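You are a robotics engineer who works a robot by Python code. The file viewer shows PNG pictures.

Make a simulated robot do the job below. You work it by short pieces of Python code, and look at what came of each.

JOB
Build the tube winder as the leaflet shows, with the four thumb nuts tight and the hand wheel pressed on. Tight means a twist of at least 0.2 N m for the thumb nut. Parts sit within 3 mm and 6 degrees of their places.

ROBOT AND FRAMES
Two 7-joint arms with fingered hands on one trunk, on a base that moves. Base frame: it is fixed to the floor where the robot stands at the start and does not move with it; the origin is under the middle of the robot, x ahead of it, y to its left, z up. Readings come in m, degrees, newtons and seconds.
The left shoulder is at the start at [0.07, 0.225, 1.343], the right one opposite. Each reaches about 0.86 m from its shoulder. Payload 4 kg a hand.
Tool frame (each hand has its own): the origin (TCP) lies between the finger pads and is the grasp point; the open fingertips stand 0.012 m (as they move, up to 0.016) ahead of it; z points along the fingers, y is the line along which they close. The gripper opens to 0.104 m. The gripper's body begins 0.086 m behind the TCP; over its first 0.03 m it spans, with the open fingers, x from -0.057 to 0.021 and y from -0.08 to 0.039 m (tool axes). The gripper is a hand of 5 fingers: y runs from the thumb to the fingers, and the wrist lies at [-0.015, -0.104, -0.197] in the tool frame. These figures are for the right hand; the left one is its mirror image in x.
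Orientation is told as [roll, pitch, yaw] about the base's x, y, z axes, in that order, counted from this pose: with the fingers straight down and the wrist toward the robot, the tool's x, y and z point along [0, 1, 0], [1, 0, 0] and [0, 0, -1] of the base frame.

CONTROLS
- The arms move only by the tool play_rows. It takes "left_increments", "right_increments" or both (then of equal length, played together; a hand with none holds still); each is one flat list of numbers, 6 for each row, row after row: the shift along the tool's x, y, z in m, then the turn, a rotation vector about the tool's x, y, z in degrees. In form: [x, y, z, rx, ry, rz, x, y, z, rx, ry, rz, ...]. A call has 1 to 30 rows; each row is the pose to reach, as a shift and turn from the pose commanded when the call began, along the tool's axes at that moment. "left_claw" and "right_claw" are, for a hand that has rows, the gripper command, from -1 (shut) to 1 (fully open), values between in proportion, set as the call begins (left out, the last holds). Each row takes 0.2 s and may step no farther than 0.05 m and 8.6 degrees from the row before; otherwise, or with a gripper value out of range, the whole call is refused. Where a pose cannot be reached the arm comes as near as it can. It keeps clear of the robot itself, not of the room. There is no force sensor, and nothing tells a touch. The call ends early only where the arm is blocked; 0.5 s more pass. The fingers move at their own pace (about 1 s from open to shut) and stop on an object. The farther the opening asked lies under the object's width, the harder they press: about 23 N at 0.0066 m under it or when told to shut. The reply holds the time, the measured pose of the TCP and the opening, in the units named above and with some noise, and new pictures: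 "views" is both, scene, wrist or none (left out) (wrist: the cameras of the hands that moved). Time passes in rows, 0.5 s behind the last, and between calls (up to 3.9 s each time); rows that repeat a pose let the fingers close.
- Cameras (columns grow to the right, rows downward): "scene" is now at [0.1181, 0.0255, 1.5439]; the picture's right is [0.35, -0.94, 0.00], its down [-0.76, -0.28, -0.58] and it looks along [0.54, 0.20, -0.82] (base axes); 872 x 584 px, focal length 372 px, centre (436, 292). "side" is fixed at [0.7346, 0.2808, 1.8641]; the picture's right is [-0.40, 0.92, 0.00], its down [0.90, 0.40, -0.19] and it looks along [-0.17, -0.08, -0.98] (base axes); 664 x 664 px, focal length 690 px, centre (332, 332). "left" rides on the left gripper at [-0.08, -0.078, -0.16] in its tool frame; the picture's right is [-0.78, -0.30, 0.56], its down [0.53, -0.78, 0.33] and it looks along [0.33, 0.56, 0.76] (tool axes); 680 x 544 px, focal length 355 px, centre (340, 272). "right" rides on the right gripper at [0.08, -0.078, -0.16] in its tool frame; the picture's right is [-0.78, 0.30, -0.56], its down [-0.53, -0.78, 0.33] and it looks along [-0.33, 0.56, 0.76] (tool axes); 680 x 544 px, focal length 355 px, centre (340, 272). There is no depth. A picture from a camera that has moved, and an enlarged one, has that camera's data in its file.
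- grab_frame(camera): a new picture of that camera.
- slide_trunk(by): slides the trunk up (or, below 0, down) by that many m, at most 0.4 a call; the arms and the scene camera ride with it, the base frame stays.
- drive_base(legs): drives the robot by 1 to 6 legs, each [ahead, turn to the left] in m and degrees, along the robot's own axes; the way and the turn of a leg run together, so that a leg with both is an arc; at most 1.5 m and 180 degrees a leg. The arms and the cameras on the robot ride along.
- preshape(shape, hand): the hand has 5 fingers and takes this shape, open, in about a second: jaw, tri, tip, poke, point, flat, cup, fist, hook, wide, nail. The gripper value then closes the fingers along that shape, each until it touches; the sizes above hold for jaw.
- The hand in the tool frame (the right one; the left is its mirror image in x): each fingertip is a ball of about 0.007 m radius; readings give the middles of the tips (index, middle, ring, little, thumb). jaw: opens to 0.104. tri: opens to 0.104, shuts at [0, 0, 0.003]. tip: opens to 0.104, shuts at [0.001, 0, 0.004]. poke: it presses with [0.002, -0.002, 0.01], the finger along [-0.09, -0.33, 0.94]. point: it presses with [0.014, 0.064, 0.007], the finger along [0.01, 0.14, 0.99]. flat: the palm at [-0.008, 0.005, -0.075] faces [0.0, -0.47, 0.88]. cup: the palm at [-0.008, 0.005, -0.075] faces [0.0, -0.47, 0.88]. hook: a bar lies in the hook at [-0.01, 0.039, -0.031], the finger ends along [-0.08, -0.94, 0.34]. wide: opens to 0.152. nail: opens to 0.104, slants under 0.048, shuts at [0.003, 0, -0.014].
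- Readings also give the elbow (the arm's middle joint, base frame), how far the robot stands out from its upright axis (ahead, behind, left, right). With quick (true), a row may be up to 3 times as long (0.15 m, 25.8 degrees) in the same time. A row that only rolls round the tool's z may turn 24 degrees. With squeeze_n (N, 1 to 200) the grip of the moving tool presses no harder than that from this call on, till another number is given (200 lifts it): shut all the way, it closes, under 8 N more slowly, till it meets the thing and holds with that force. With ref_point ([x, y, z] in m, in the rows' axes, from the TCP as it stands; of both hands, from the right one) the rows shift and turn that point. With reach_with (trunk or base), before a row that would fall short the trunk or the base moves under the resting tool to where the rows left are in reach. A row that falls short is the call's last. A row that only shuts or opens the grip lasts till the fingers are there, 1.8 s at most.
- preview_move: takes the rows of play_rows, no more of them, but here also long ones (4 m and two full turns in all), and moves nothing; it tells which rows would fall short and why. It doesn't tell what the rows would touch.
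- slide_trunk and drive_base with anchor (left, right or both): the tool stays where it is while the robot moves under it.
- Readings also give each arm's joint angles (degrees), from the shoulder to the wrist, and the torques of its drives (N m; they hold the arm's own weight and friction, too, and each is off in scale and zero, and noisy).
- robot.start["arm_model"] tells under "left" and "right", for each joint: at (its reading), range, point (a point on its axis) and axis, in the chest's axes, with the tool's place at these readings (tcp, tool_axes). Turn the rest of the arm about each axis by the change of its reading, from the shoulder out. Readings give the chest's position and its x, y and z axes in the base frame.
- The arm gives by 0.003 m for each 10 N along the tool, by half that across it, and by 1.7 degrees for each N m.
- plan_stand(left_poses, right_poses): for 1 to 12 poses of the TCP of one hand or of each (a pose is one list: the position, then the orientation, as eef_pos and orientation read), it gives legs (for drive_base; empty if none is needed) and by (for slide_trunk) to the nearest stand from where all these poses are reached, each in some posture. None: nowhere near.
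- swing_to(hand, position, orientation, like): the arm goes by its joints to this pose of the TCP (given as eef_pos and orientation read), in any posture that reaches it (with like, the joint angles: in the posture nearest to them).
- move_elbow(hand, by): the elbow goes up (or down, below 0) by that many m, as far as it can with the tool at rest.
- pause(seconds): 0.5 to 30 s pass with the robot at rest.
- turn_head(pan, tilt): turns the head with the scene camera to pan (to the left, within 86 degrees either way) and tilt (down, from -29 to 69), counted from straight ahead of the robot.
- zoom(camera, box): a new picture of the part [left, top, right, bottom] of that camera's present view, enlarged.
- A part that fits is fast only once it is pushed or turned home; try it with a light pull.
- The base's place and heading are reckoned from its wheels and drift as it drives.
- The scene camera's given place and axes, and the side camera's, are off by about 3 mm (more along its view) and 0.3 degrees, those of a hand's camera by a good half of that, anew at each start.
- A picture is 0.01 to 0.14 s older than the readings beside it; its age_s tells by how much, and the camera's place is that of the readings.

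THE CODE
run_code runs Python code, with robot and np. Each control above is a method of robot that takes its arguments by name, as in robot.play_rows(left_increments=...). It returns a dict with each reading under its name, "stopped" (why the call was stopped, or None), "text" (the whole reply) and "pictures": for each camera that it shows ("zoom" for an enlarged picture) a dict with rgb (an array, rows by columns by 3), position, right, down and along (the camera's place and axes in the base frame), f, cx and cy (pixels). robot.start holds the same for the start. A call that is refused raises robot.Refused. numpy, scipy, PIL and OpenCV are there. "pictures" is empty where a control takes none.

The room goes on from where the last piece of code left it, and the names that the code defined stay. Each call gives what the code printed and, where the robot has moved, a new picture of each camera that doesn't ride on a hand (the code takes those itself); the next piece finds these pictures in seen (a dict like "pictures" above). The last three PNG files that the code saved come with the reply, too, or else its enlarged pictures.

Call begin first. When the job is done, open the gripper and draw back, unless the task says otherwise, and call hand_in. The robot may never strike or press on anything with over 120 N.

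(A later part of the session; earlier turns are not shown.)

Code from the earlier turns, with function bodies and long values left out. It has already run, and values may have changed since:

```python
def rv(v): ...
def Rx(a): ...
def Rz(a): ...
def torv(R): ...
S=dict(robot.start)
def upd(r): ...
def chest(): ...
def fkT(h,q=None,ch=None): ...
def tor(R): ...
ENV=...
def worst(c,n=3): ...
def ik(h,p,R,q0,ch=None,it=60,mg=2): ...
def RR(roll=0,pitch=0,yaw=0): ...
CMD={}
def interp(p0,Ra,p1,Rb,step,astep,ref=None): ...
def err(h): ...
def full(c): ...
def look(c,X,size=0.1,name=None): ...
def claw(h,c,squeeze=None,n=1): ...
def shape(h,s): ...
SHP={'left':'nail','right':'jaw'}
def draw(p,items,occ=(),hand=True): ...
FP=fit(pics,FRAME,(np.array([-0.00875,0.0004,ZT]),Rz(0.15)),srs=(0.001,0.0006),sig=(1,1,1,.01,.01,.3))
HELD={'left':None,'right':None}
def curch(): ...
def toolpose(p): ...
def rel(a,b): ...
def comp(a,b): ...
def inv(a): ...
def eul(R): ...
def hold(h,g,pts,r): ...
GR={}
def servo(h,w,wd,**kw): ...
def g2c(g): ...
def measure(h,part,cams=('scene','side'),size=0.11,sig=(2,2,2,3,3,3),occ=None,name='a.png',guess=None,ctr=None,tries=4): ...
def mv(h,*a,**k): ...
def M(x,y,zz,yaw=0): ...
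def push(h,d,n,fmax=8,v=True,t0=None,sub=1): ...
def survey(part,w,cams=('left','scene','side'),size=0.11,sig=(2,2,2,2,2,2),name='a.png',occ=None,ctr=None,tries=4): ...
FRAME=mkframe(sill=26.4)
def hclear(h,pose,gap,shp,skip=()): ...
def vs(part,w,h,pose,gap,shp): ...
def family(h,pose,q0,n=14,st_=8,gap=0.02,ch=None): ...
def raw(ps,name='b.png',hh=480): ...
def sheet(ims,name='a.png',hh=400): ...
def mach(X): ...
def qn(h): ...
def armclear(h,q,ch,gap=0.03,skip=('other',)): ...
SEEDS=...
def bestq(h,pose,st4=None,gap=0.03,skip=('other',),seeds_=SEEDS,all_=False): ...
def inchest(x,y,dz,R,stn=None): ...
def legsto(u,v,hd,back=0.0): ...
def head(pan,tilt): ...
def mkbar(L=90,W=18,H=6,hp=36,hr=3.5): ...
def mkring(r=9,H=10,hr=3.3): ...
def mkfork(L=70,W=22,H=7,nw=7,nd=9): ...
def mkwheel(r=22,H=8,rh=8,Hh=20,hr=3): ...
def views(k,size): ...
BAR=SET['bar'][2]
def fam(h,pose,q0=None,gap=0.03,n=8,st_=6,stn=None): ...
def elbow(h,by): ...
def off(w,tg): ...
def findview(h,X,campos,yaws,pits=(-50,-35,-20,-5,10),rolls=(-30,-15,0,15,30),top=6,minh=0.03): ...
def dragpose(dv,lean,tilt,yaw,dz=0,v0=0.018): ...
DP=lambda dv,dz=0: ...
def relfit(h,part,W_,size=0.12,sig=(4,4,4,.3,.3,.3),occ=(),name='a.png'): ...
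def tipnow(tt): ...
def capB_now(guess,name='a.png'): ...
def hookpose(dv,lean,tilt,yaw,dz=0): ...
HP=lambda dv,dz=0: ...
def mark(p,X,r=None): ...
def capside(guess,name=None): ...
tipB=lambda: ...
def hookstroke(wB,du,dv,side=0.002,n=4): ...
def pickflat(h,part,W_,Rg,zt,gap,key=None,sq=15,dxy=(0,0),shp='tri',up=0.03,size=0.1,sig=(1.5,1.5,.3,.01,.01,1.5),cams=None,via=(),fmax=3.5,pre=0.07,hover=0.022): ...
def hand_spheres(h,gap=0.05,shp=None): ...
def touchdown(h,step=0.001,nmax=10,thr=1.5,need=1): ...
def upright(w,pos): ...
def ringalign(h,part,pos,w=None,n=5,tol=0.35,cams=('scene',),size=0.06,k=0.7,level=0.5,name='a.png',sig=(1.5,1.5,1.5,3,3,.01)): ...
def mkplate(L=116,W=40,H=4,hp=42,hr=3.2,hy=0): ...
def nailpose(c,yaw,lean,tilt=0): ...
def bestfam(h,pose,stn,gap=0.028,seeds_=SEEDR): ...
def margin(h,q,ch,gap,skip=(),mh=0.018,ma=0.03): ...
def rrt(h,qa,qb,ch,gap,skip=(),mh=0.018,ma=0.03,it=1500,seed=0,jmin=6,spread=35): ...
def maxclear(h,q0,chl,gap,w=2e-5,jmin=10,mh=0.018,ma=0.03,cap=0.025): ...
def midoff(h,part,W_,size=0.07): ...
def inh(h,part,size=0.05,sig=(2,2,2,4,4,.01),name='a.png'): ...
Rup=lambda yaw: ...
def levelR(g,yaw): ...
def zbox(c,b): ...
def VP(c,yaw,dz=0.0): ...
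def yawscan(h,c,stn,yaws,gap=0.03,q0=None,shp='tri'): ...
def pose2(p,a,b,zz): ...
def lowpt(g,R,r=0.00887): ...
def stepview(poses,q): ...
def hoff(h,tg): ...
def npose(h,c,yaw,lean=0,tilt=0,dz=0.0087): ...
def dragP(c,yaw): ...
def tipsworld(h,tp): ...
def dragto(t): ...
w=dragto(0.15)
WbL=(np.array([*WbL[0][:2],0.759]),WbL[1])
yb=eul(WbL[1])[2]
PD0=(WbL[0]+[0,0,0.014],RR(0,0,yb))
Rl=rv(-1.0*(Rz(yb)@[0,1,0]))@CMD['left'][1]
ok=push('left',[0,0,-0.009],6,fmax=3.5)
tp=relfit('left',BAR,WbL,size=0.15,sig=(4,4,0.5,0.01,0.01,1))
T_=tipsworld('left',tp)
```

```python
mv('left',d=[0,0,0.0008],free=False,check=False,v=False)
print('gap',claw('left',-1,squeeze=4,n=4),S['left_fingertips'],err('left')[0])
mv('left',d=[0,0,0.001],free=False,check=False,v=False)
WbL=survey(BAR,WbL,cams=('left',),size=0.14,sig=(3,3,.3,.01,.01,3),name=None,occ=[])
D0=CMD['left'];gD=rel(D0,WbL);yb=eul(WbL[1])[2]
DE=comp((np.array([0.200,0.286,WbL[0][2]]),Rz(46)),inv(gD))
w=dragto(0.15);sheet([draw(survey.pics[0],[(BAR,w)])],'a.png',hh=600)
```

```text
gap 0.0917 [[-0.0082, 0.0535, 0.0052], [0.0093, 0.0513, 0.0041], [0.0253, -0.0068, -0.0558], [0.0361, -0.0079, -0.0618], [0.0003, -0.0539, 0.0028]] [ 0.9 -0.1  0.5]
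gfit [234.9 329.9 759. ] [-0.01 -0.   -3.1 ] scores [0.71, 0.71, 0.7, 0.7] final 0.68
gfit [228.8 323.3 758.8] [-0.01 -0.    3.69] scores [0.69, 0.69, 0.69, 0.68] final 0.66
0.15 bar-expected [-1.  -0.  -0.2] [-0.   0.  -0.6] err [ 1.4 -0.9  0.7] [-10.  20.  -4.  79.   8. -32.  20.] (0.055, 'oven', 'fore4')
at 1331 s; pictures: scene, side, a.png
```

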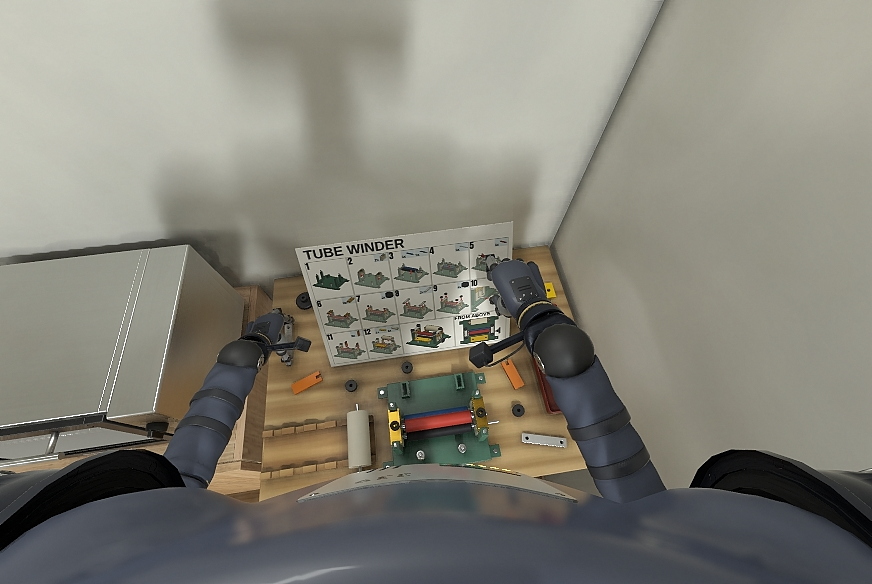

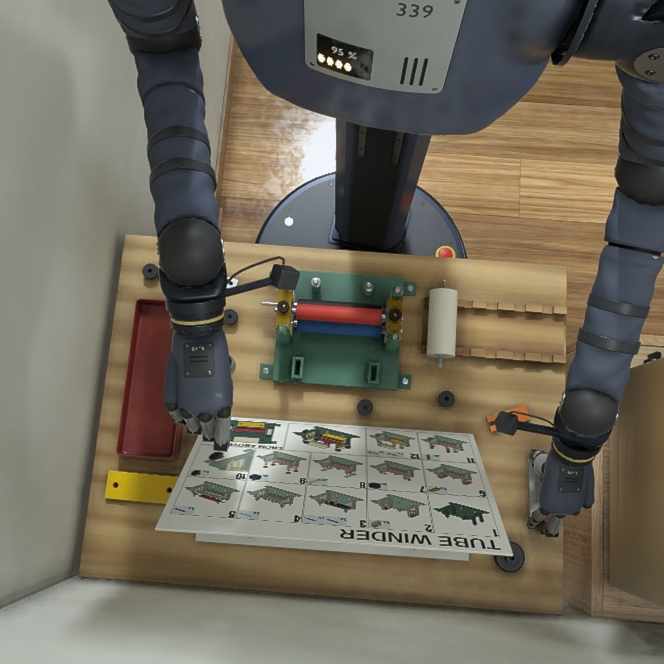

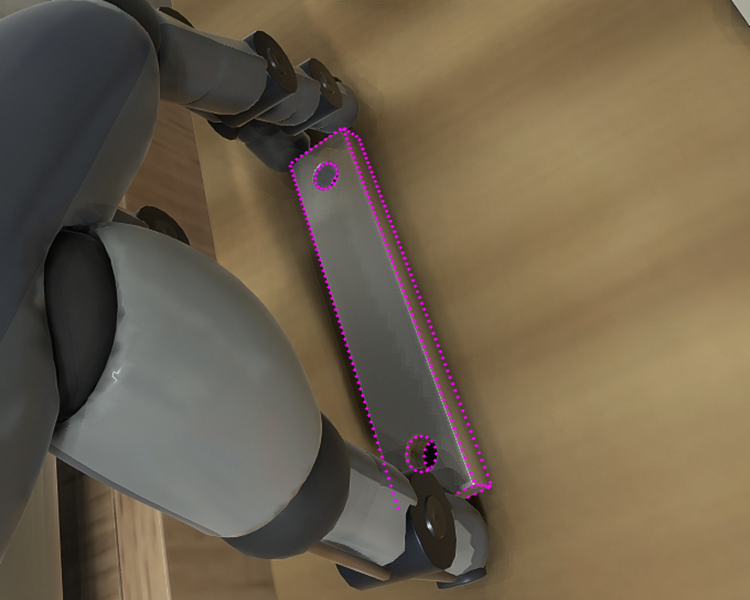

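```python
for c,a in (((0.200,0.286),46),((0.205,0.295),46),((0.21,0.295),46),((0.21,0.30),46),((0.215,0.30),42),((0.21,0.30),50)):
    P_=comp((np.array([*c,WbL[0][2]]),Rz(a)),inv(gD));pp=npose('left',[*c,0.759],a-90)
    print(c,a,worst(hclear('left',P_,0.10,'tri',('table','other')),3),'| pinch',worst(hclear('left',pp,0.028,'nail',('table','other')),1),bestfam('left',pp,curch(),seeds_=SEEDS)[1:])
```

```text
(0.2, 0.286) 46 [(0.0072, 'orangeL', 19), (0.0116, 'leaf', 17), (0.0341, 'gus', 3)] | pinch [(0.0268, 'oven', 0)] ([-5, 16, 7, 68, 56, -47, -71], (0.028, 'oven', 'fore6'))
(0.205, 0.295) 46 [(0.0103, 'orangeL', 19), (0.0195, 'leaf', 17), (0.0348, 'gus', 3)] | pinch [(0.0178, 'oven', 0)] ([-4, 19, 4, 67, 60, -46, -71], (0.019, 'oven', 'fore6'))
(0.21, 0.295) 46 [(0.0153, 'orangeL', 19), (0.016, 'leaf', 3), (0.0313, 'gus', 3)] | pinch [(0.0178, 'oven', 0)] ([-3, 19, 3, 66, 60, -45, -71], (0.019, 'oven', 'fore6'))
(0.21, 0.3) 46 [(0.016, 'leaf', 3), (0.0162, 'orangeL', 19), (0.0345, 'gus', 3)] | pinch [(0.0128, 'oven', 0)] ([-3, 20, 4, 65, 61, -46, -71], (0.014, 'oven', 'fore6'))
(0.215, 0.3) 42 [(0.019, 'leaf', 3), (0.0194, 'orangeL', 19), (0.0371, 'gus', 3)] | pinch [(0.0087, 'oven', 0)] ([-1, 21, 2, 63, 64, -47, -76], (0.01, 'oven', 'fore6'))
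(0.21, 0.3) 50 [(0.0086, 'leaf', 3), (0.0185, 'orangeL', 19), (0.0293, 'gus', 3)] | pinch [(0.0174, 'oven', 0)] ([-4, 19, 5, 67, 58, -44, -67], (0.019, 'oven', 'fore6'))
at 1331 s; pictures: none, as the robot has not moved
```

```python
DE=comp((np.array([0.208,0.290,WbL[0][2]]),Rz(46)),inv(gD))
for t in (0.3,0.45,0.6,0.73,0.86,1.0):
    if qn('left')[1]<22: elbow('left',0.02)
    w=dragto(t)
    if np.abs(torv(w[1]@comp(CMD['left'],gD)[1].T)).max()>5:break
sheet([draw(survey.pics[0],[(BAR,w)])],'a.png',hh=600)
```

```text
elbow None [ -8.  29. -16.  78.   3. -31.  38.] (0.043, 'oven', 'fore4') (array([ 1. , -1. ,  0.6]), array([-0.17, -0.11, -0.04]))
gfit [225.8 317.9 759. ] [-0.01 -0.   11.57] scores [0.64, 0.63, 0.63, 0.63] final 0.61
0.3 bar-expected [-1.2 -0.  -0.1] [ 0.   0.  -0.1] err [0.9 0.5 1.6] [ -9.  23. -11.  80.  -5. -35.  43.] (0.062, 'torso', 'up3')
gfit [223.  311.8 759. ] [-0.01  0.   19.12] scores [0.75, 0.75, 0.75, 0.75] final 0.74
0.45 bar-expected [ 0.1 -0.1 -0. ] [0.  0.  0.1] err [ 0.9 -0.6 -0.9] [-10.  17.  -7.  81. -12. -39.  48.] (0.047, 'torso', 'up3')
elbow None [ -7.  28. -22.  81. -13. -42.  66.] (0.063, 'oven', 'fore3') (array([ 0.9, -0.8, -1. ]), array([ 0.05,  0.22, -0.06]))
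gfit [217.2 306.4 759.1] [-0.01  0.   25.76] scores [0.8, 0.8, 0.8, 0.8] final 0.79
0.6 bar-expected [-1.7  0.5  0. ] [-0.  -0.  -0.6] err [2.4 0.4 1.2] [ -8.  23. -19.  82. -18. -47.  70.] (0.062, 'torso', 'up3')
gfit [214.6 302.2 759.1] [-0.    0.   32.15] scores [0.8, 0.8, 0.8, 0.8] final 0.78
0.73 bar-expected [-0.7  1.4  0.1] [-0.  -0.  -0.6] err [ 0.9 -1.   0. ] [ -8.  20. -17.  82. -22. -52.  74.] (0.052, 'torso', 'up3')
elbow None [ -3.  28. -30.  82. -18. -55.  86.] (0.073, 'torso', 'up3') (array([ 1. , -1.3, -0.1]), array([-0.07, -0.05, -0.11]))
gfit [210.5 294.6 759.2] [-0.    0.   38.89] scores [0.8, 0.79, 0.79, 0.79] final 0.79
0.86 bar-expected [-1.3 -1.   0.1] [-0.   0.  -0.2] err [ 0.8 -0.4  0.8] [ -3.  25. -28.  81. -20. -60.  89.] (0.065, 'torso', 'up3')
gfit [213.9 286.7 759. ] [-0.    0.   45.35] scores [0.28, 0.28, 0.28, 0.28] final 0.28
1.0 bar-expected [ 5.9 -3.3 -0. ] [-0.  -0.  -0.6] err [ 0.6 -0.9  1.6] [ -3.  22. -27.  80. -22. -65.  93.] (0.056, 'torso', 'up3')
at 1340 s; pictures: scene, side, a.png
```

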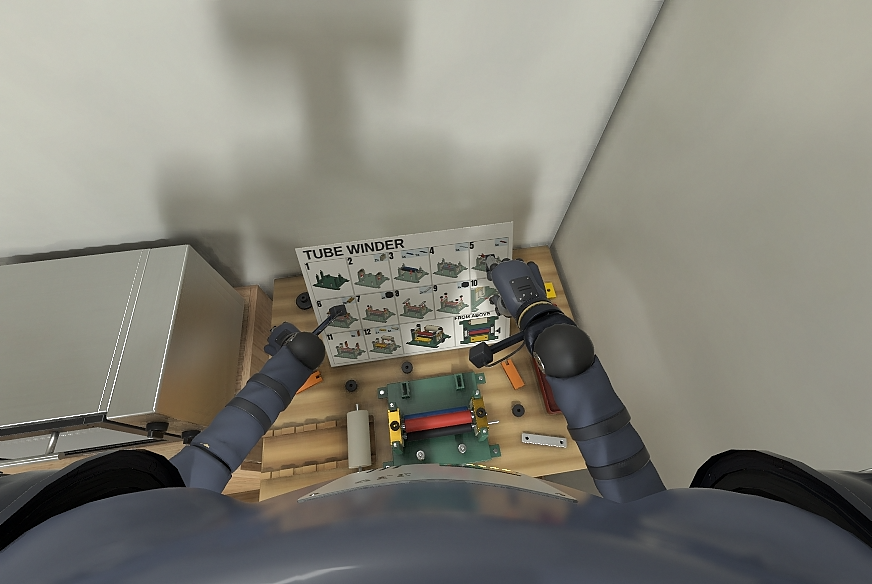

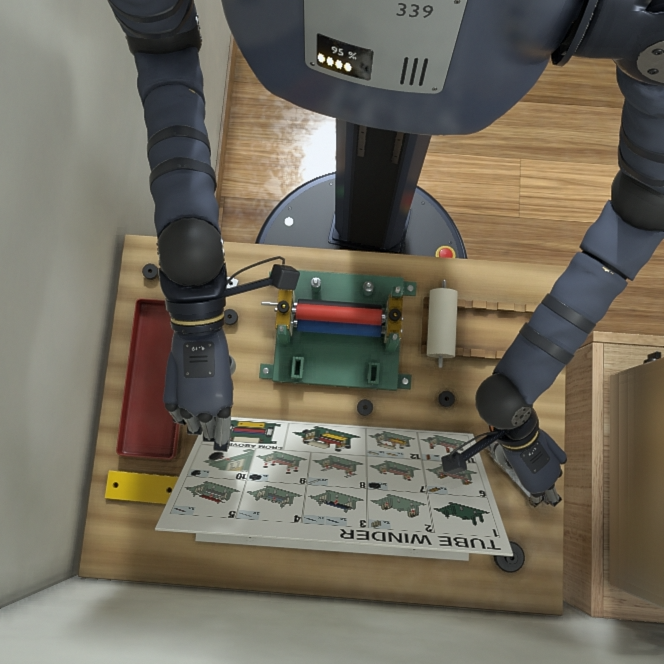

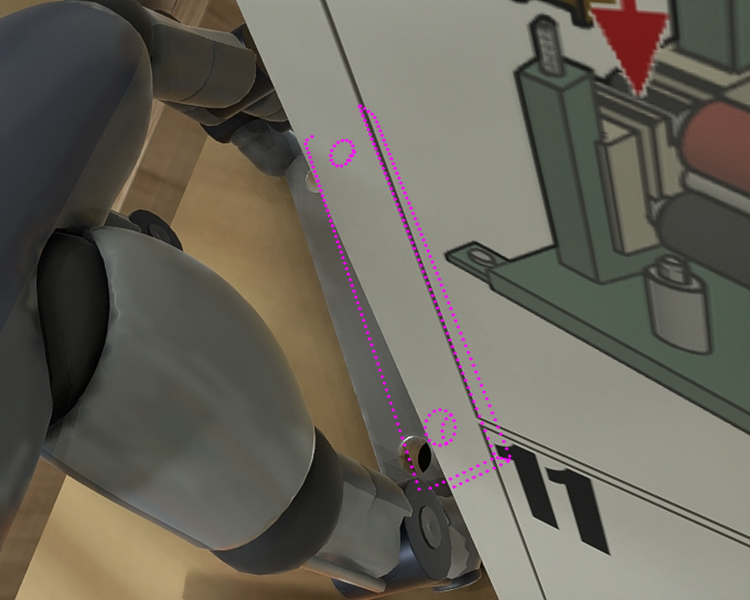

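```python
WbL=comp(CMD['left'],gD);claw('left',1,n=3)
mv('left',d=[-0.004,0.002,0.04],step=0.01)
shape('left','nail');claw('left',g2c(0.028),n=4)
mv('left',np.array([0.19,0.28,0.83]),RR(0,0,0),step=0.02)
WbL=survey(BAR,(np.array([*WbL[0][:2],0.759]),Rz(46)),cams=('left','scene'),size=0.14,sig=(3,3,.3,.01,.01,3),occ=[]);WbL=(np.array([*WbL[0][:2],0.759]),WbL[1]);yb=eul(WbL[1])[2]
PG=npose('left',WbL[0],yb-90);print(S['left_finger_gap'],S['left_fingertips']);fam('left',PG,bestfam('left',PG,curch(),seeds_=SEEDS)[1]+np.zeros(7),n=3)
q=qn('left')
for pp,RR_ in interp(*CMD['left'],PG[0]+[0,0,0.03],PG[1],0.02,8):q,e=ik('left',pp,RR_,q,chest());print('   mn',q.round(),armclear('left',q,chest()))
```

```text
left [0.2024 0.292  0.8105] [-0.  -1.  45.6] err [-0.5 -0.8  0.2] [-0.06 -0.07  0.23] gap 0.1034 q [ -6  25 -26  91 -20 -71  90] [(0.021, 'leaf', 'hand19'), (0.036, 'orangeL', 'hand19')]
left [0.1901 0.2799 0.83  ] [ 0. -0. -0.] err [ 0.8 -0.4 -0.1] [ 0.2  -0.   -0.16] gap 0.0282 q [ -7  46 -37  99  -4 -43  65] [(0.036, 'leaf', 'hand11'), (0.075, 'orangeL', 'hand19')]
gfit [206.1 289.5 759. ] [-0.    0.   46.32] scores [0.86, 0.86, 0.85, 0.85] final 0.84
0.0282 [[-0.0013, 0.0208, -0.0143], [0.0094, -0.0038, -0.047], [0.0248, -0.0068, -0.0558], [0.0362, -0.0084, -0.0624], [-0.0022, -0.0213, -0.0147]]
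-2 [-4, 21, 0, 68, 61, -43, -68] elb [-0.13   0.363  1.099] (0.023, 'oven', 'fore5')
-1 [-4, 18, 4, 68, 59, -46, -70] elb [-0.131  0.351  1.094] (0.025, 'oven', 'fore5')
0 [-4, 16, 8, 68, 56, -48, -72] elb [-0.132  0.339  1.09 ] (0.025, 'oven', 'fore6')
1 [-4, 13, 12, 68, 54, -50, -74] elb [-0.132  0.326  1.087] (0.025, 'oven', 'fore6')
2 [-3, 11, 15, 68, 51, -52, -76] elb [-0.131  0.313  1.084] (0.025, 'oven', 'fore6')
   mn [ -4.  49. -40.  96.  -0. -36.  61.] (0.064, 'oven', 'fore4')
   mn [ -1.  51. -45.  93.   4. -29.  55.] (0.055, 'oven', 'fore4')
   mn [  4.  53. -51.  89.   9. -23.  49.] (0.045, 'oven', 'fore5')
   mn [ 11.  54. -60.  85.  15. -16.  42.] (0.033, 'oven', 'fore5')
   mn [ 20.  55. -73.  81.  23.  -8.  35.] (0.022, 'oven', 'fore5')
   mn [ 32.  55. -90.  76.  29.  -0.  31.] (0.013, 'oven', 'fore5')
at 1349 s; pictures: scene, side, a.png
```

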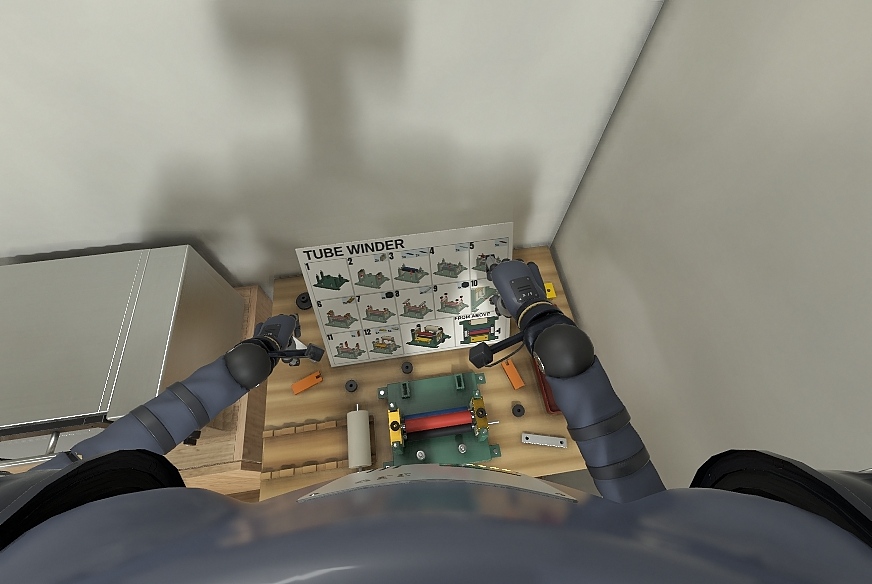

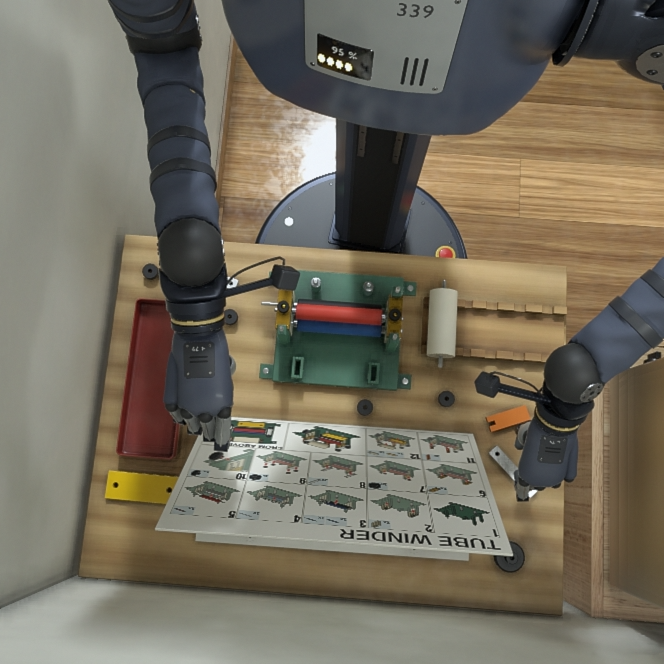

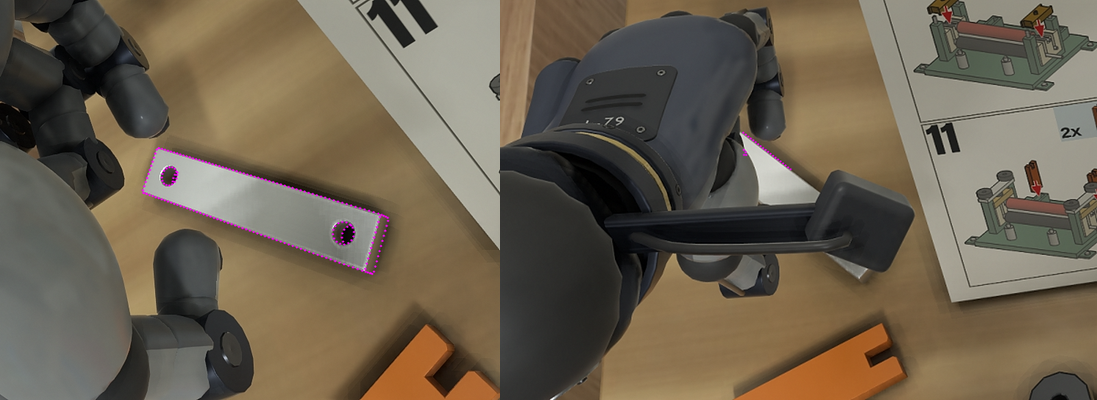

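```python
def tuck(h,q2,tol=4):
    "move the elbow along its circle till joint 2 is about q2"
    for it in range(2):
        q=qn(h)
        if abs(q[1]-q2)<=tol:return
        ch=chest();F=family(h,CMD[h],q,n=14,st_=5,gap=0.02,ch=ch);i0=[i for i,(k,_) in enumerate(F) if k==0][0];e0=fkT(h,q,ch)[2][3]
        best=min(F,key=lambda a:abs(a[1][1]-q2)+0.15*abs(a[0]));dz=fkT(h,best[1],ch)[2][3][2]-e0[2]
        if abs(dz)<0.004:return
        upd(robot.move_elbow(hand=h,by=float(np.clip(dz,-0.08,0.08))))
        if abs(qn(h)[1]-q[1])<1:return
def mve(h,pose,q2=22,tol=5,dp=0.05,da=14,minc=0.008,v=True,**kw):
    "straight move in pieces, the elbow put back between them"
    L=list(interp(*CMD[h],*pose,dp,da))
    for P_ in L:
        tuck(h,q2,tol);mv(h,*P_,v=False,minc=minc,**kw)
    tuck(h,q2,tol)
    if v:print(h,CMD[h][0].round(4),tor(CMD[h][1]).round(1),'q',qn(h).round(),armclear(h,qn(h),chest()),worst(hclear(h,CMD[h],S[h+'_finger_gap'],SHP[h],('other',)),2),'err',err(h)[0])
ENV.pop('barL',None)
mve('left',(PG[0]+[-0.004,-0.004,0.035],PG[1]),q2=17)
mv('left',PG[0]+[0,0,0.014],PG[1],step=0.01)
d=midoff('left',BAR,WbL,size=0.13)
```

```text
left [0.2042 0.2876 0.7882] [ -0.    0.  -43.7] q [ -8.  19.   5.  78.  54. -50. -62.] (0.029, 'oven', 'fore5') [(0.0277, 'oven', 0), (0.0292, 'leaf', 11)] err [-0.5  0.  -0.5]
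left [0.2082 0.2916 0.7672] [ -0.   -0.  -43.7] err [ 0.5 -0.1 -0.2] [-0.14  0.14  0.02] gap 0.0282 q [ -5  19   4  71  57 -48 -67] [(0.017, 'table', 'hand26'), (0.022, 'oven', 'hand0')]
gfit [206.7 288.8 758.5] [-0.04 -0.1  46.32] scores [0.68, 0.68, 0.68, 0.68, 0.68, 0.67] final 0.67
true-cmd [-0.1 -1.4 -0.2]
mid-part [ 0.7 -0.2 22.5] tool [  0.2   0.6 -22.5] [ 0.4 -0.1 -0.2]
at 1359 s; pictures: scene, side, a.png
```

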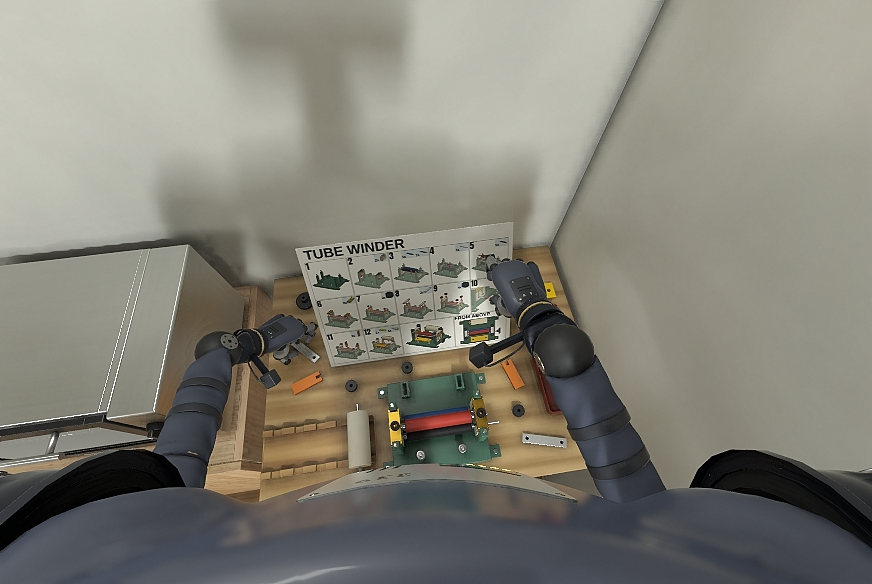

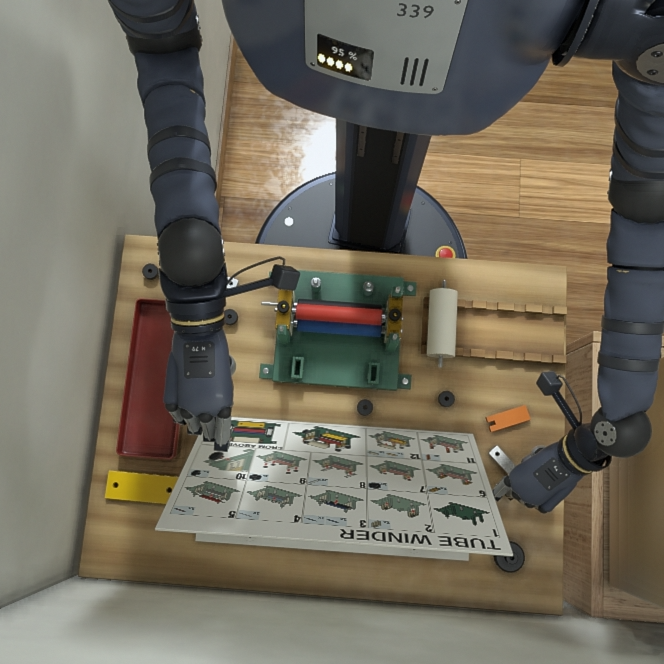

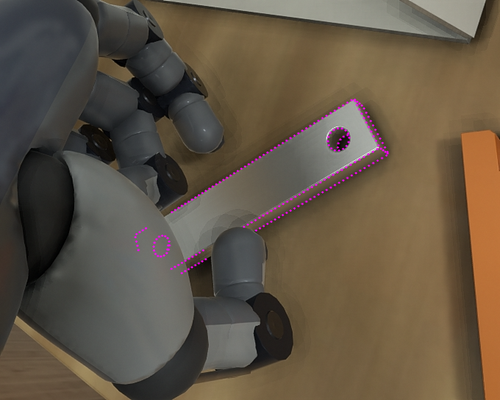

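```python
def nailpick(h,part,W_,size=0.13,sq=5,lift=0.012,c=(0,0,0)):
    Wc=(W_[0],W_[1]);oc=W_[1]@np.array(c)
    d=midoff(h,part,Wc,size=size)-oc
    mv(h,d=[-d[0],-d[1],0.0135-d[2]],step=0.005,free=False,check=False,v=False)
    d=midoff(h,part,Wc,size=size)-oc
    if np.abs(d[:2]).max()>0.0012: mv(h,d=[-0.8*d[0],-0.8*d[1],0],free=False,check=False,v=False)
    ok=push(h,[0,0,-(d[2]-0.005)],5,fmax=4.5);d=midoff(h,part,Wc,size=size)
    e=err(h)[0][2];mv(h,d=[0,0,np.clip((e-1.5)/1000,0,0.003)],free=False,check=False,v=False)
    print('gap',claw(h,-1,squeeze=sq,n=4),np.array(S[h+'_fingertips'])[[0,4]].tolist(),err(h)[0])
    tp=relfit(h,part,Wc,size=size,sig=(4,4,.5,.01,.01,2),name=None);GR[h]=rel(tp,W_)
    mv(h,d=[0,0,lift],free=False,check=False,v=False,step=0.004)
    return inh(h,part,size=size,sig=(1.5,1.5,1.5,4,4,3))
w=nailpick('left',BAR,WbL)
```

```text
gfit [206.7 288.8 758.5] [-0.05 -0.12 46.32] scores [0.68, 0.68, 0.68, 0.68, 0.68, 0.67] final 0.67
true-cmd [-0.1 -1.4 -0.2]
mid-part [ 0.7 -0.2 22.5] tool [  0.2   0.6 -22.5] [ 0.4 -0.1 -0.2]
gfit [206.2 289.3 758.5] [-0.06 -0.05 46.32] scores [0.67, 0.67, 0.67, 0.67, 0.67, 0.67] final 0.66
true-cmd [-0.3 -1.1  0.3]
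mid-part [-0.2  0.2 14. ] tool [ -0.   -0.3 -14. ] [0.3 0.2 1. ]
1.8 [-0.0, 0.0, 0.0] [0.8, -1.1, -0.2]
3.6 [-0.7, 0.2, 1.0] [0.7, -1.2, -0.8]
5.4 [-0.3, 0.2, 1.4] [1.9, 0.1, 0.3]
7.2 [-2.0, 0.2, 5.6] [2.1, 0.0, 1.8]
contact at (np.float64(7.2), [-2.0, 0.2, 5.6], [2.1, 0.0, 1.8])
gfit [206.3 289.4 758.5] [-0.11 -0.02 46.32] scores [0.69, 0.69, 0.69, 0.69, 0.69, 0.69] final 0.68
true-cmd [-0.  -1.2  2.3]
mid-part [-0.5 -0.4  8.9] tool [-0.6 -0.  -8.9] [2.1 0.  1.8]
gap 0.0153 [[-0.0027, 0.0144, -0.0145], [-0.0015, -0.0165, -0.015]] [ 2.3 -1.2  1.6]
gfit [205.6 289.8 758.3] [ 0.   -0.   46.04] scores [0.78, 0.78, 0.78, 0.77, 0.77, 0.77] final 0.77
true-cmd [ 0.8 -1.7  2.5]
gfit [206.4 288.9 767. ] [ 2.18 -0.61 45.19] scores [0.83, 0.83, 0.82, 0.82, 0.82] final 0.82
inh [-2.  -0.6 -4. ] axis [-0.015  0.036 -0.999] moved [0.1 0.5 1.2] [1.9 0.7 0.9] gap 0.0134
at 1364 s; pictures: scene, side, a.png
```

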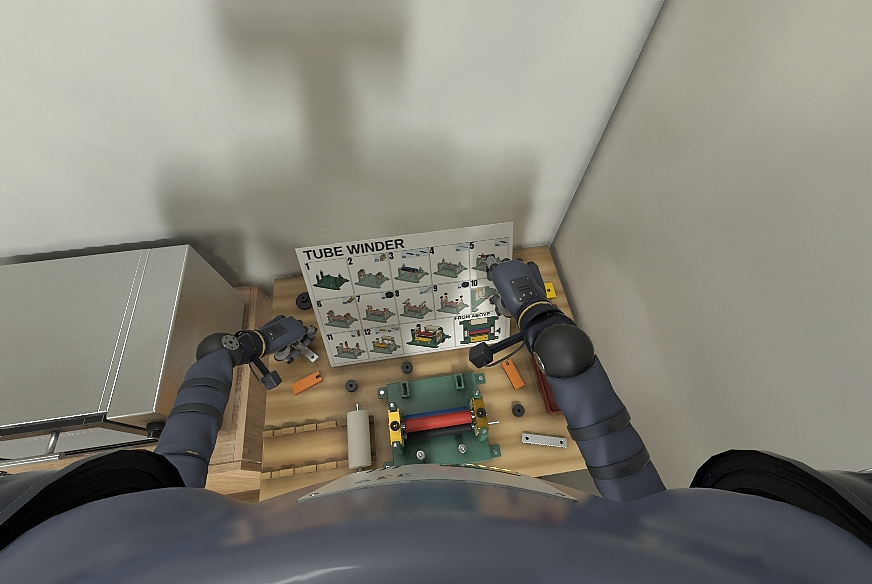

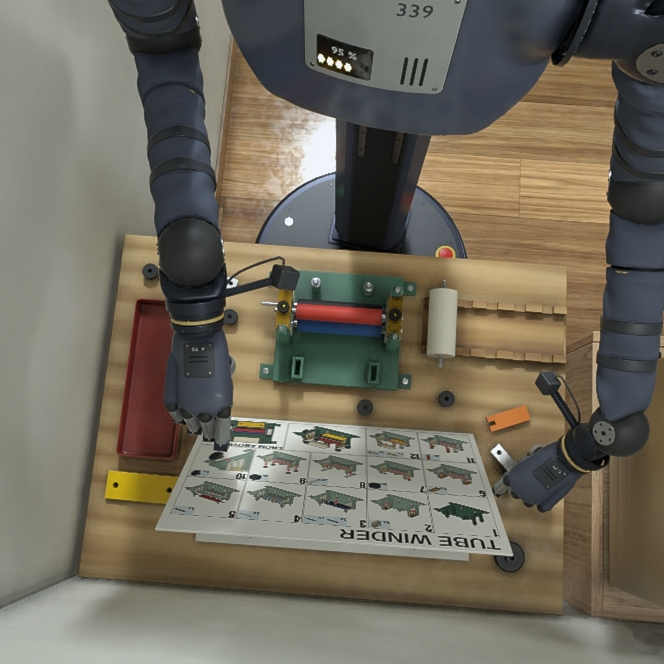

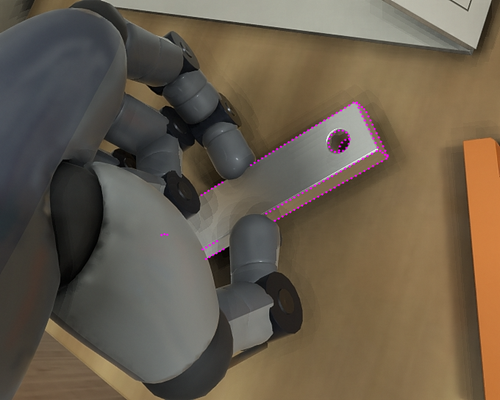

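```python
for k in range(2):
    mv('left',d=[-0.012,0,0.006],free=False,check=False,v=False,step=0.012);mv('left',d=[0.012,0,-0.006],free=False,check=False,v=False,step=0.012)
    w=inh('left',BAR,size=0.13,sig=(1.5,1.5,1.5,4,4,3))
print(np.array(S['left_fingertips'])[[0,4]])
TBL=M(0,84,96.5);g=GR['left'];PT=comp(TBL,inv(g));print(tor(PT[1]),vs(FRAME,FP,'left',PT,0.014,'nail'),vs(FRAME,FP,'left',PT,0.026,'nail'))
print(bestfam('left',(PT[0]+[0,0,0.03],PT[1]),curch(),seeds_=SEEDS))
```

```text
gfit [206.7 289.7 767.1] [ 0.64 -0.2  48.75] scores [0.82, 0.82, 0.82, 0.82, 0.82] final 0.82
inh [-2.4 -0.7 -3.8] axis [-0.005  0.012 -1.   ] moved [-0.4 -0.1  0.2] [-1.4 -0.4 -3.4] gap 0.0129
gfit [206.5 289.7 767.2] [ 0.57 -0.36 48.81] scores [0.83, 0.83, 0.83, 0.83, 0.83] final 0.82
inh [-2.3 -0.6 -3.5] axis [-0.008  0.011 -1.   ] moved [0.1 0.2 0.3] [-0.1  0.2 -0.1] gap 0.0129
[[-0.0038  0.0141 -0.0132]
 [-0.0033 -0.015  -0.0151]]
[ -0.4737  -0.6121 -92.2917] [(38, 6.7), (39, 11.1), (45, 15.4), (41, 16.5), (46, 16.8)] [(38, 6.7), (39, 11.1), (45, 15.4), (41, 16.5), (46, 16.8)]
(65, [13, 49, -74, 117, 40, -37, -22], (0.098, 'torso', 'fore5'))
at 1367 s; pictures: scene, side, a.png
```

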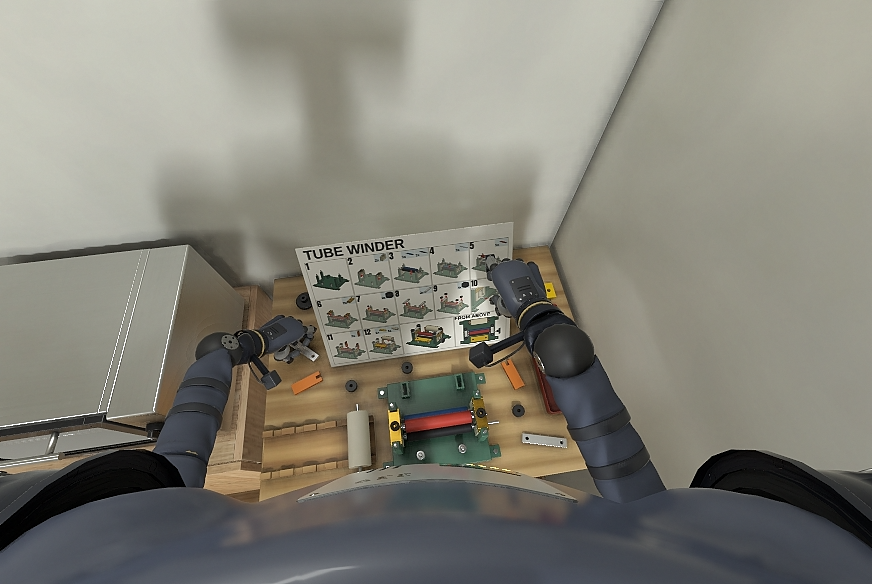

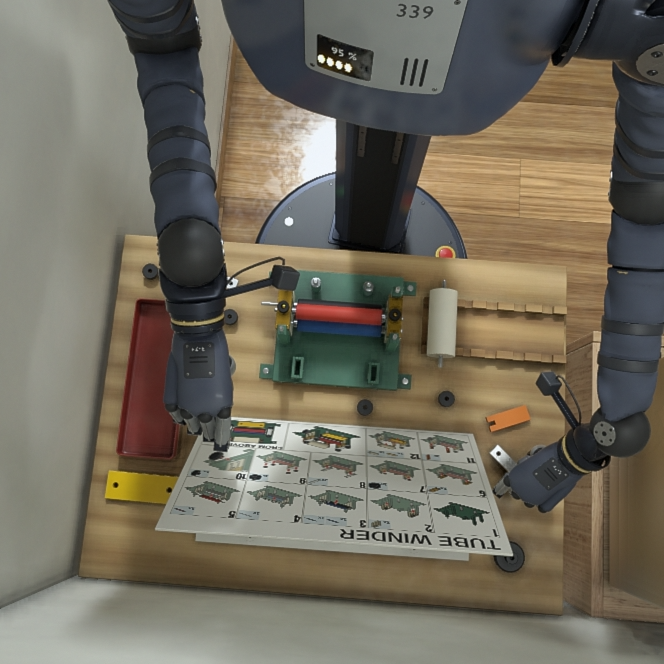

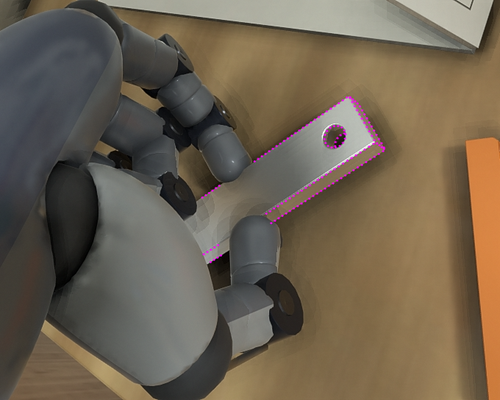

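```python
hold('left',GR['left'],[[-40,0,3],[-20,0,3],[20,0,3],[40,0,3]],9)
ims=[]
for pos,yaw in (((0.125,0.265,0.795),44),((0.07,0.21,0.86),22),((0.0,0.10,0.893),3)):
    P_=comp((np.array(pos),Rz(yaw)),inv(GR['left']));mve('left',P_,q2=26,tol=10,dp=0.2,da=24,step=0.012,astep=3)
    g0=GR['left'];w=inh('left',BAR,size=0.13,sig=(1,1,1,3,3,3),name=None);ims.append(inh.im)
    if S['left_finger_gap']<0.011:break
sheet(ims,'a.png')
```

```text
NOT MOVED from row 0 ik 0.0 [(0.004, 'orangeL', 'held'), (0.006, 'table', 'held')] [-21.  19.   5.  90.  56. -48. -64.]
Traceback (most recent call last):
  File "code285", line 4, in <module>
    P_=comp((np.array(pos),Rz(yaw)),inv(GR['left']));mve('left',P_,q2=26,tol=10,dp=0.2,da=24,step=0.012,astep=3)
                                                     ~~~^^^^^^^^^^^^^^^^^^^^^^^^^^^^^^^^^^^^^^^^^^^^^^^^^^^^^^^^
  File "code282", line 15, in mve
    tuck(h,q2,tol);mv(h,*P_,v=False,minc=minc,**kw)
                   ~~^^^^^^^^^^^^^^^^^^^^^^^^^^^^^^
Halt: check
at 1367 s; pictures: none, as the robot has not moved
```

```python
mv('left',d=[0,0,0.022],free=False,check=False,v=False,step=0.008)
ims=[]
for pos,yaw in (((0.125,0.265,0.80),44),((0.07,0.21,0.86),22),((0.0,0.10,0.893),3)):
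    P_=comp((np.array(pos),Rz(yaw)),inv(GR['left']));mve('left',P_,q2=26,tol=10,dp=0.2,da=24,step=0.012,astep=3)
    g0=GR['left'];w=inh('left',BAR,size=0.13,sig=(1,1,1,3,3,3),name=None);ims.append(inh.im)
    if S['left_finger_gap']<0.011:break
sheet(ims,'a.png')
```

```text
left [0.1272 0.266  0.7966] [ -0.5  -0.6 -48.5] q [-21.  19.   5.  90.  56. -49. -63.] (0.039, 'oven', 'fore5') [(0.0305, 'leaf', 24), (0.0369, 'orangeL', 26)] err [ 0.4 -0.4  0.8]
gfit [125.1 265.5 799.6] [-0.59  0.06 42.14] scores [0.8, 0.8, 0.8, 0.8, 0.79] final 0.79
inh [-2.1 -0.8 -3.6] axis [-0.008  0.001 -1.   ] moved [ 0.2 -0.2 -0.1] [-0.6 -0.   1.8] gap 0.0132
left [0.0722 0.21   0.8563] [ -0.5  -0.  -68.7] q [-27.  23.  -1. 108.  54. -60. -64.] (0.064, 'torso', 'up3') [(0.0657, 'paper', 26), (0.0818, 'leaf', 43)] err [-0.4  0.2 -0.4]
gfit [ 69.7 210.8 860.4] [ 1.14 -0.11 22.4 ] scores [0.79, 0.79, 0.79, 0.79, 0.79] final 0.79
inh [-2.1 -1.  -3.7] axis [-0.008  0.021 -1.   ] moved [-0.  -0.2 -0.1] [ 1.1 -0.  -0.1] gap 0.0133
left [0.0023 0.0989 0.8894] [ -0.4  -1.2 -87.8] q [-26.  19. -17. 118.  43. -68. -64.] (0.051, 'torso', 'up3') [(0.0247, 'postL', 26), (0.0428, 'spL', 26)] err [ 1.4 -1.3  0.4]
gfit [  1.5  97.7 893.4] [-0.42  0.49  2.9 ] scores [0.82, 0.81, 0.81, 0.81, 0.81] final 0.8
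inh [-2.3 -0.9 -3.6] axis [-0.     0.014 -1.   ] moved [-0.1  0.1  0.1] [-0.4 -0.4  0.1] gap 0.0133
at 1376 s; pictures: scene, side, a.png
```

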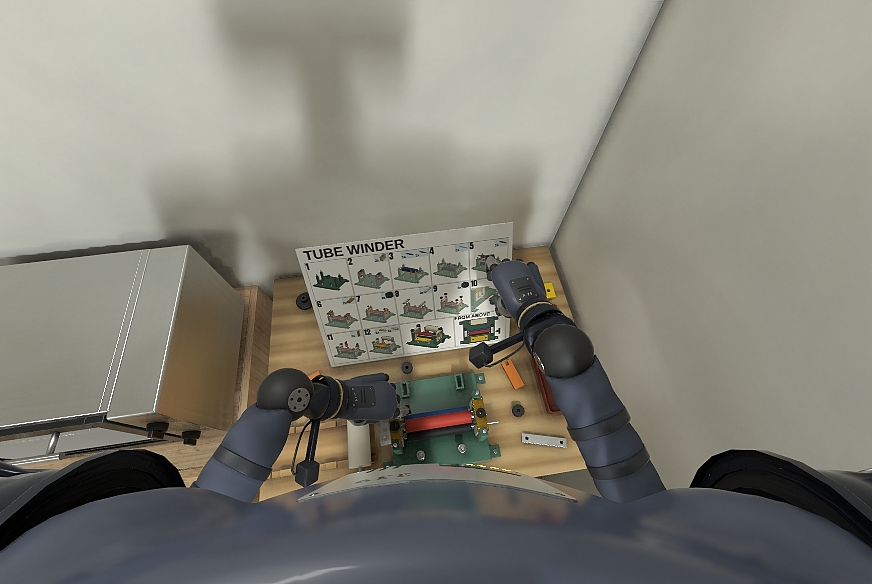

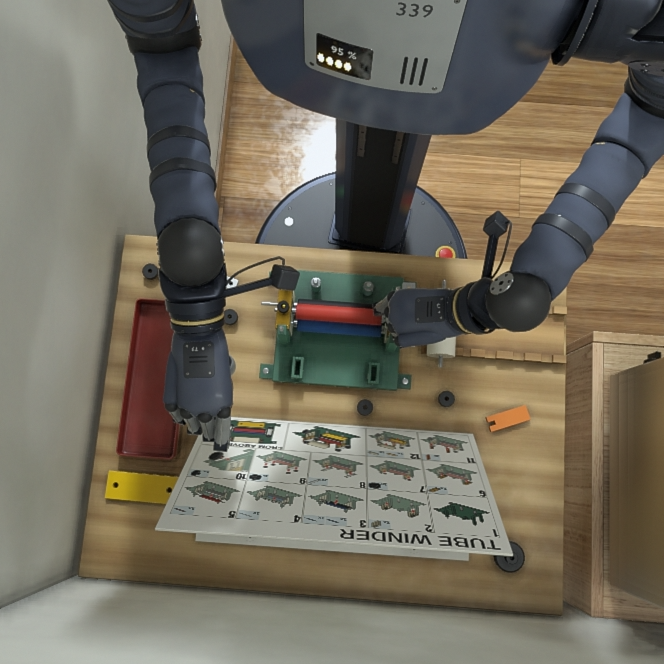

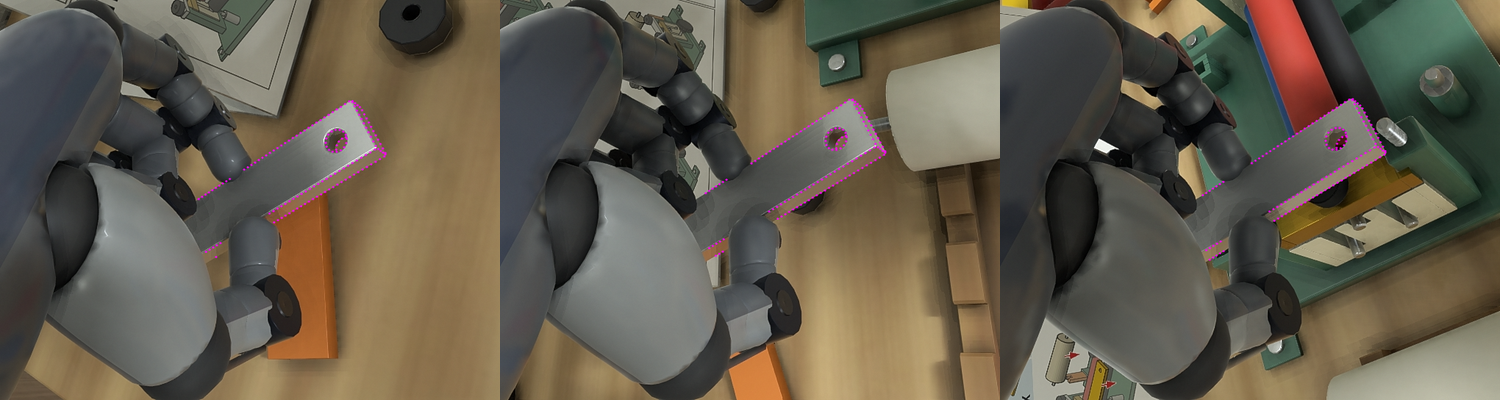

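```python
HELD['left']=None
tg=M(0,84,117);w=comp(CMD['left'],GR['left']);servo('left',w,M(0,84,122),v=False)
w=measure('left',BAR,cams=('scene','side'),size=0.13,sig=(1.5,1.5,1.5,2,2,2));print(off(w,tg))
servo('left',w,tg,v=False);w=measure('left',BAR,cams=('scene','side'),size=0.13,sig=(1.5,1.5,1.5,2,2,2));print(off(w,tg))
def holes(w,y0):
    return [(mach(w[0]+w[1]@[sx*0.0359,0,0])-[sx*36,y0,0]).round(2).tolist() for sx in(-1,1)]
print(holes(w,84))
ps=[look(c,M(sx*36,84,115)[0],0.04) for c,sx in (('left',-1),('scene',-1),('scene',1),('side',1))]
sheet([draw(p,[(BAR,w),(FRAME,FP)]) for p in ps],'b.png',hh=380)
```

```text
gfit [-10.4  85.1 880.8] [ 0.37 -0.26  0.59] scores [0.74, 0.74, 0.73, 0.73] final 0.71
(array([-1.46,  0.57,  5.74]), array([ 0.37, -0.26,  0.35]))
gfit [ -8.6  84.8 874.6] [ 0.72 -0.18  0.07] scores [0.77, 0.77, 0.76, 0.76] final 0.76
(array([ 0.3 ,  0.28, -0.45]), array([ 0.71, -0.17, -0.17]))
[[0.4, 0.4, 116.4], [0.2, 0.2, 116.7]]
at 1378 s; pictures: scene, side, a.png, b.png
```

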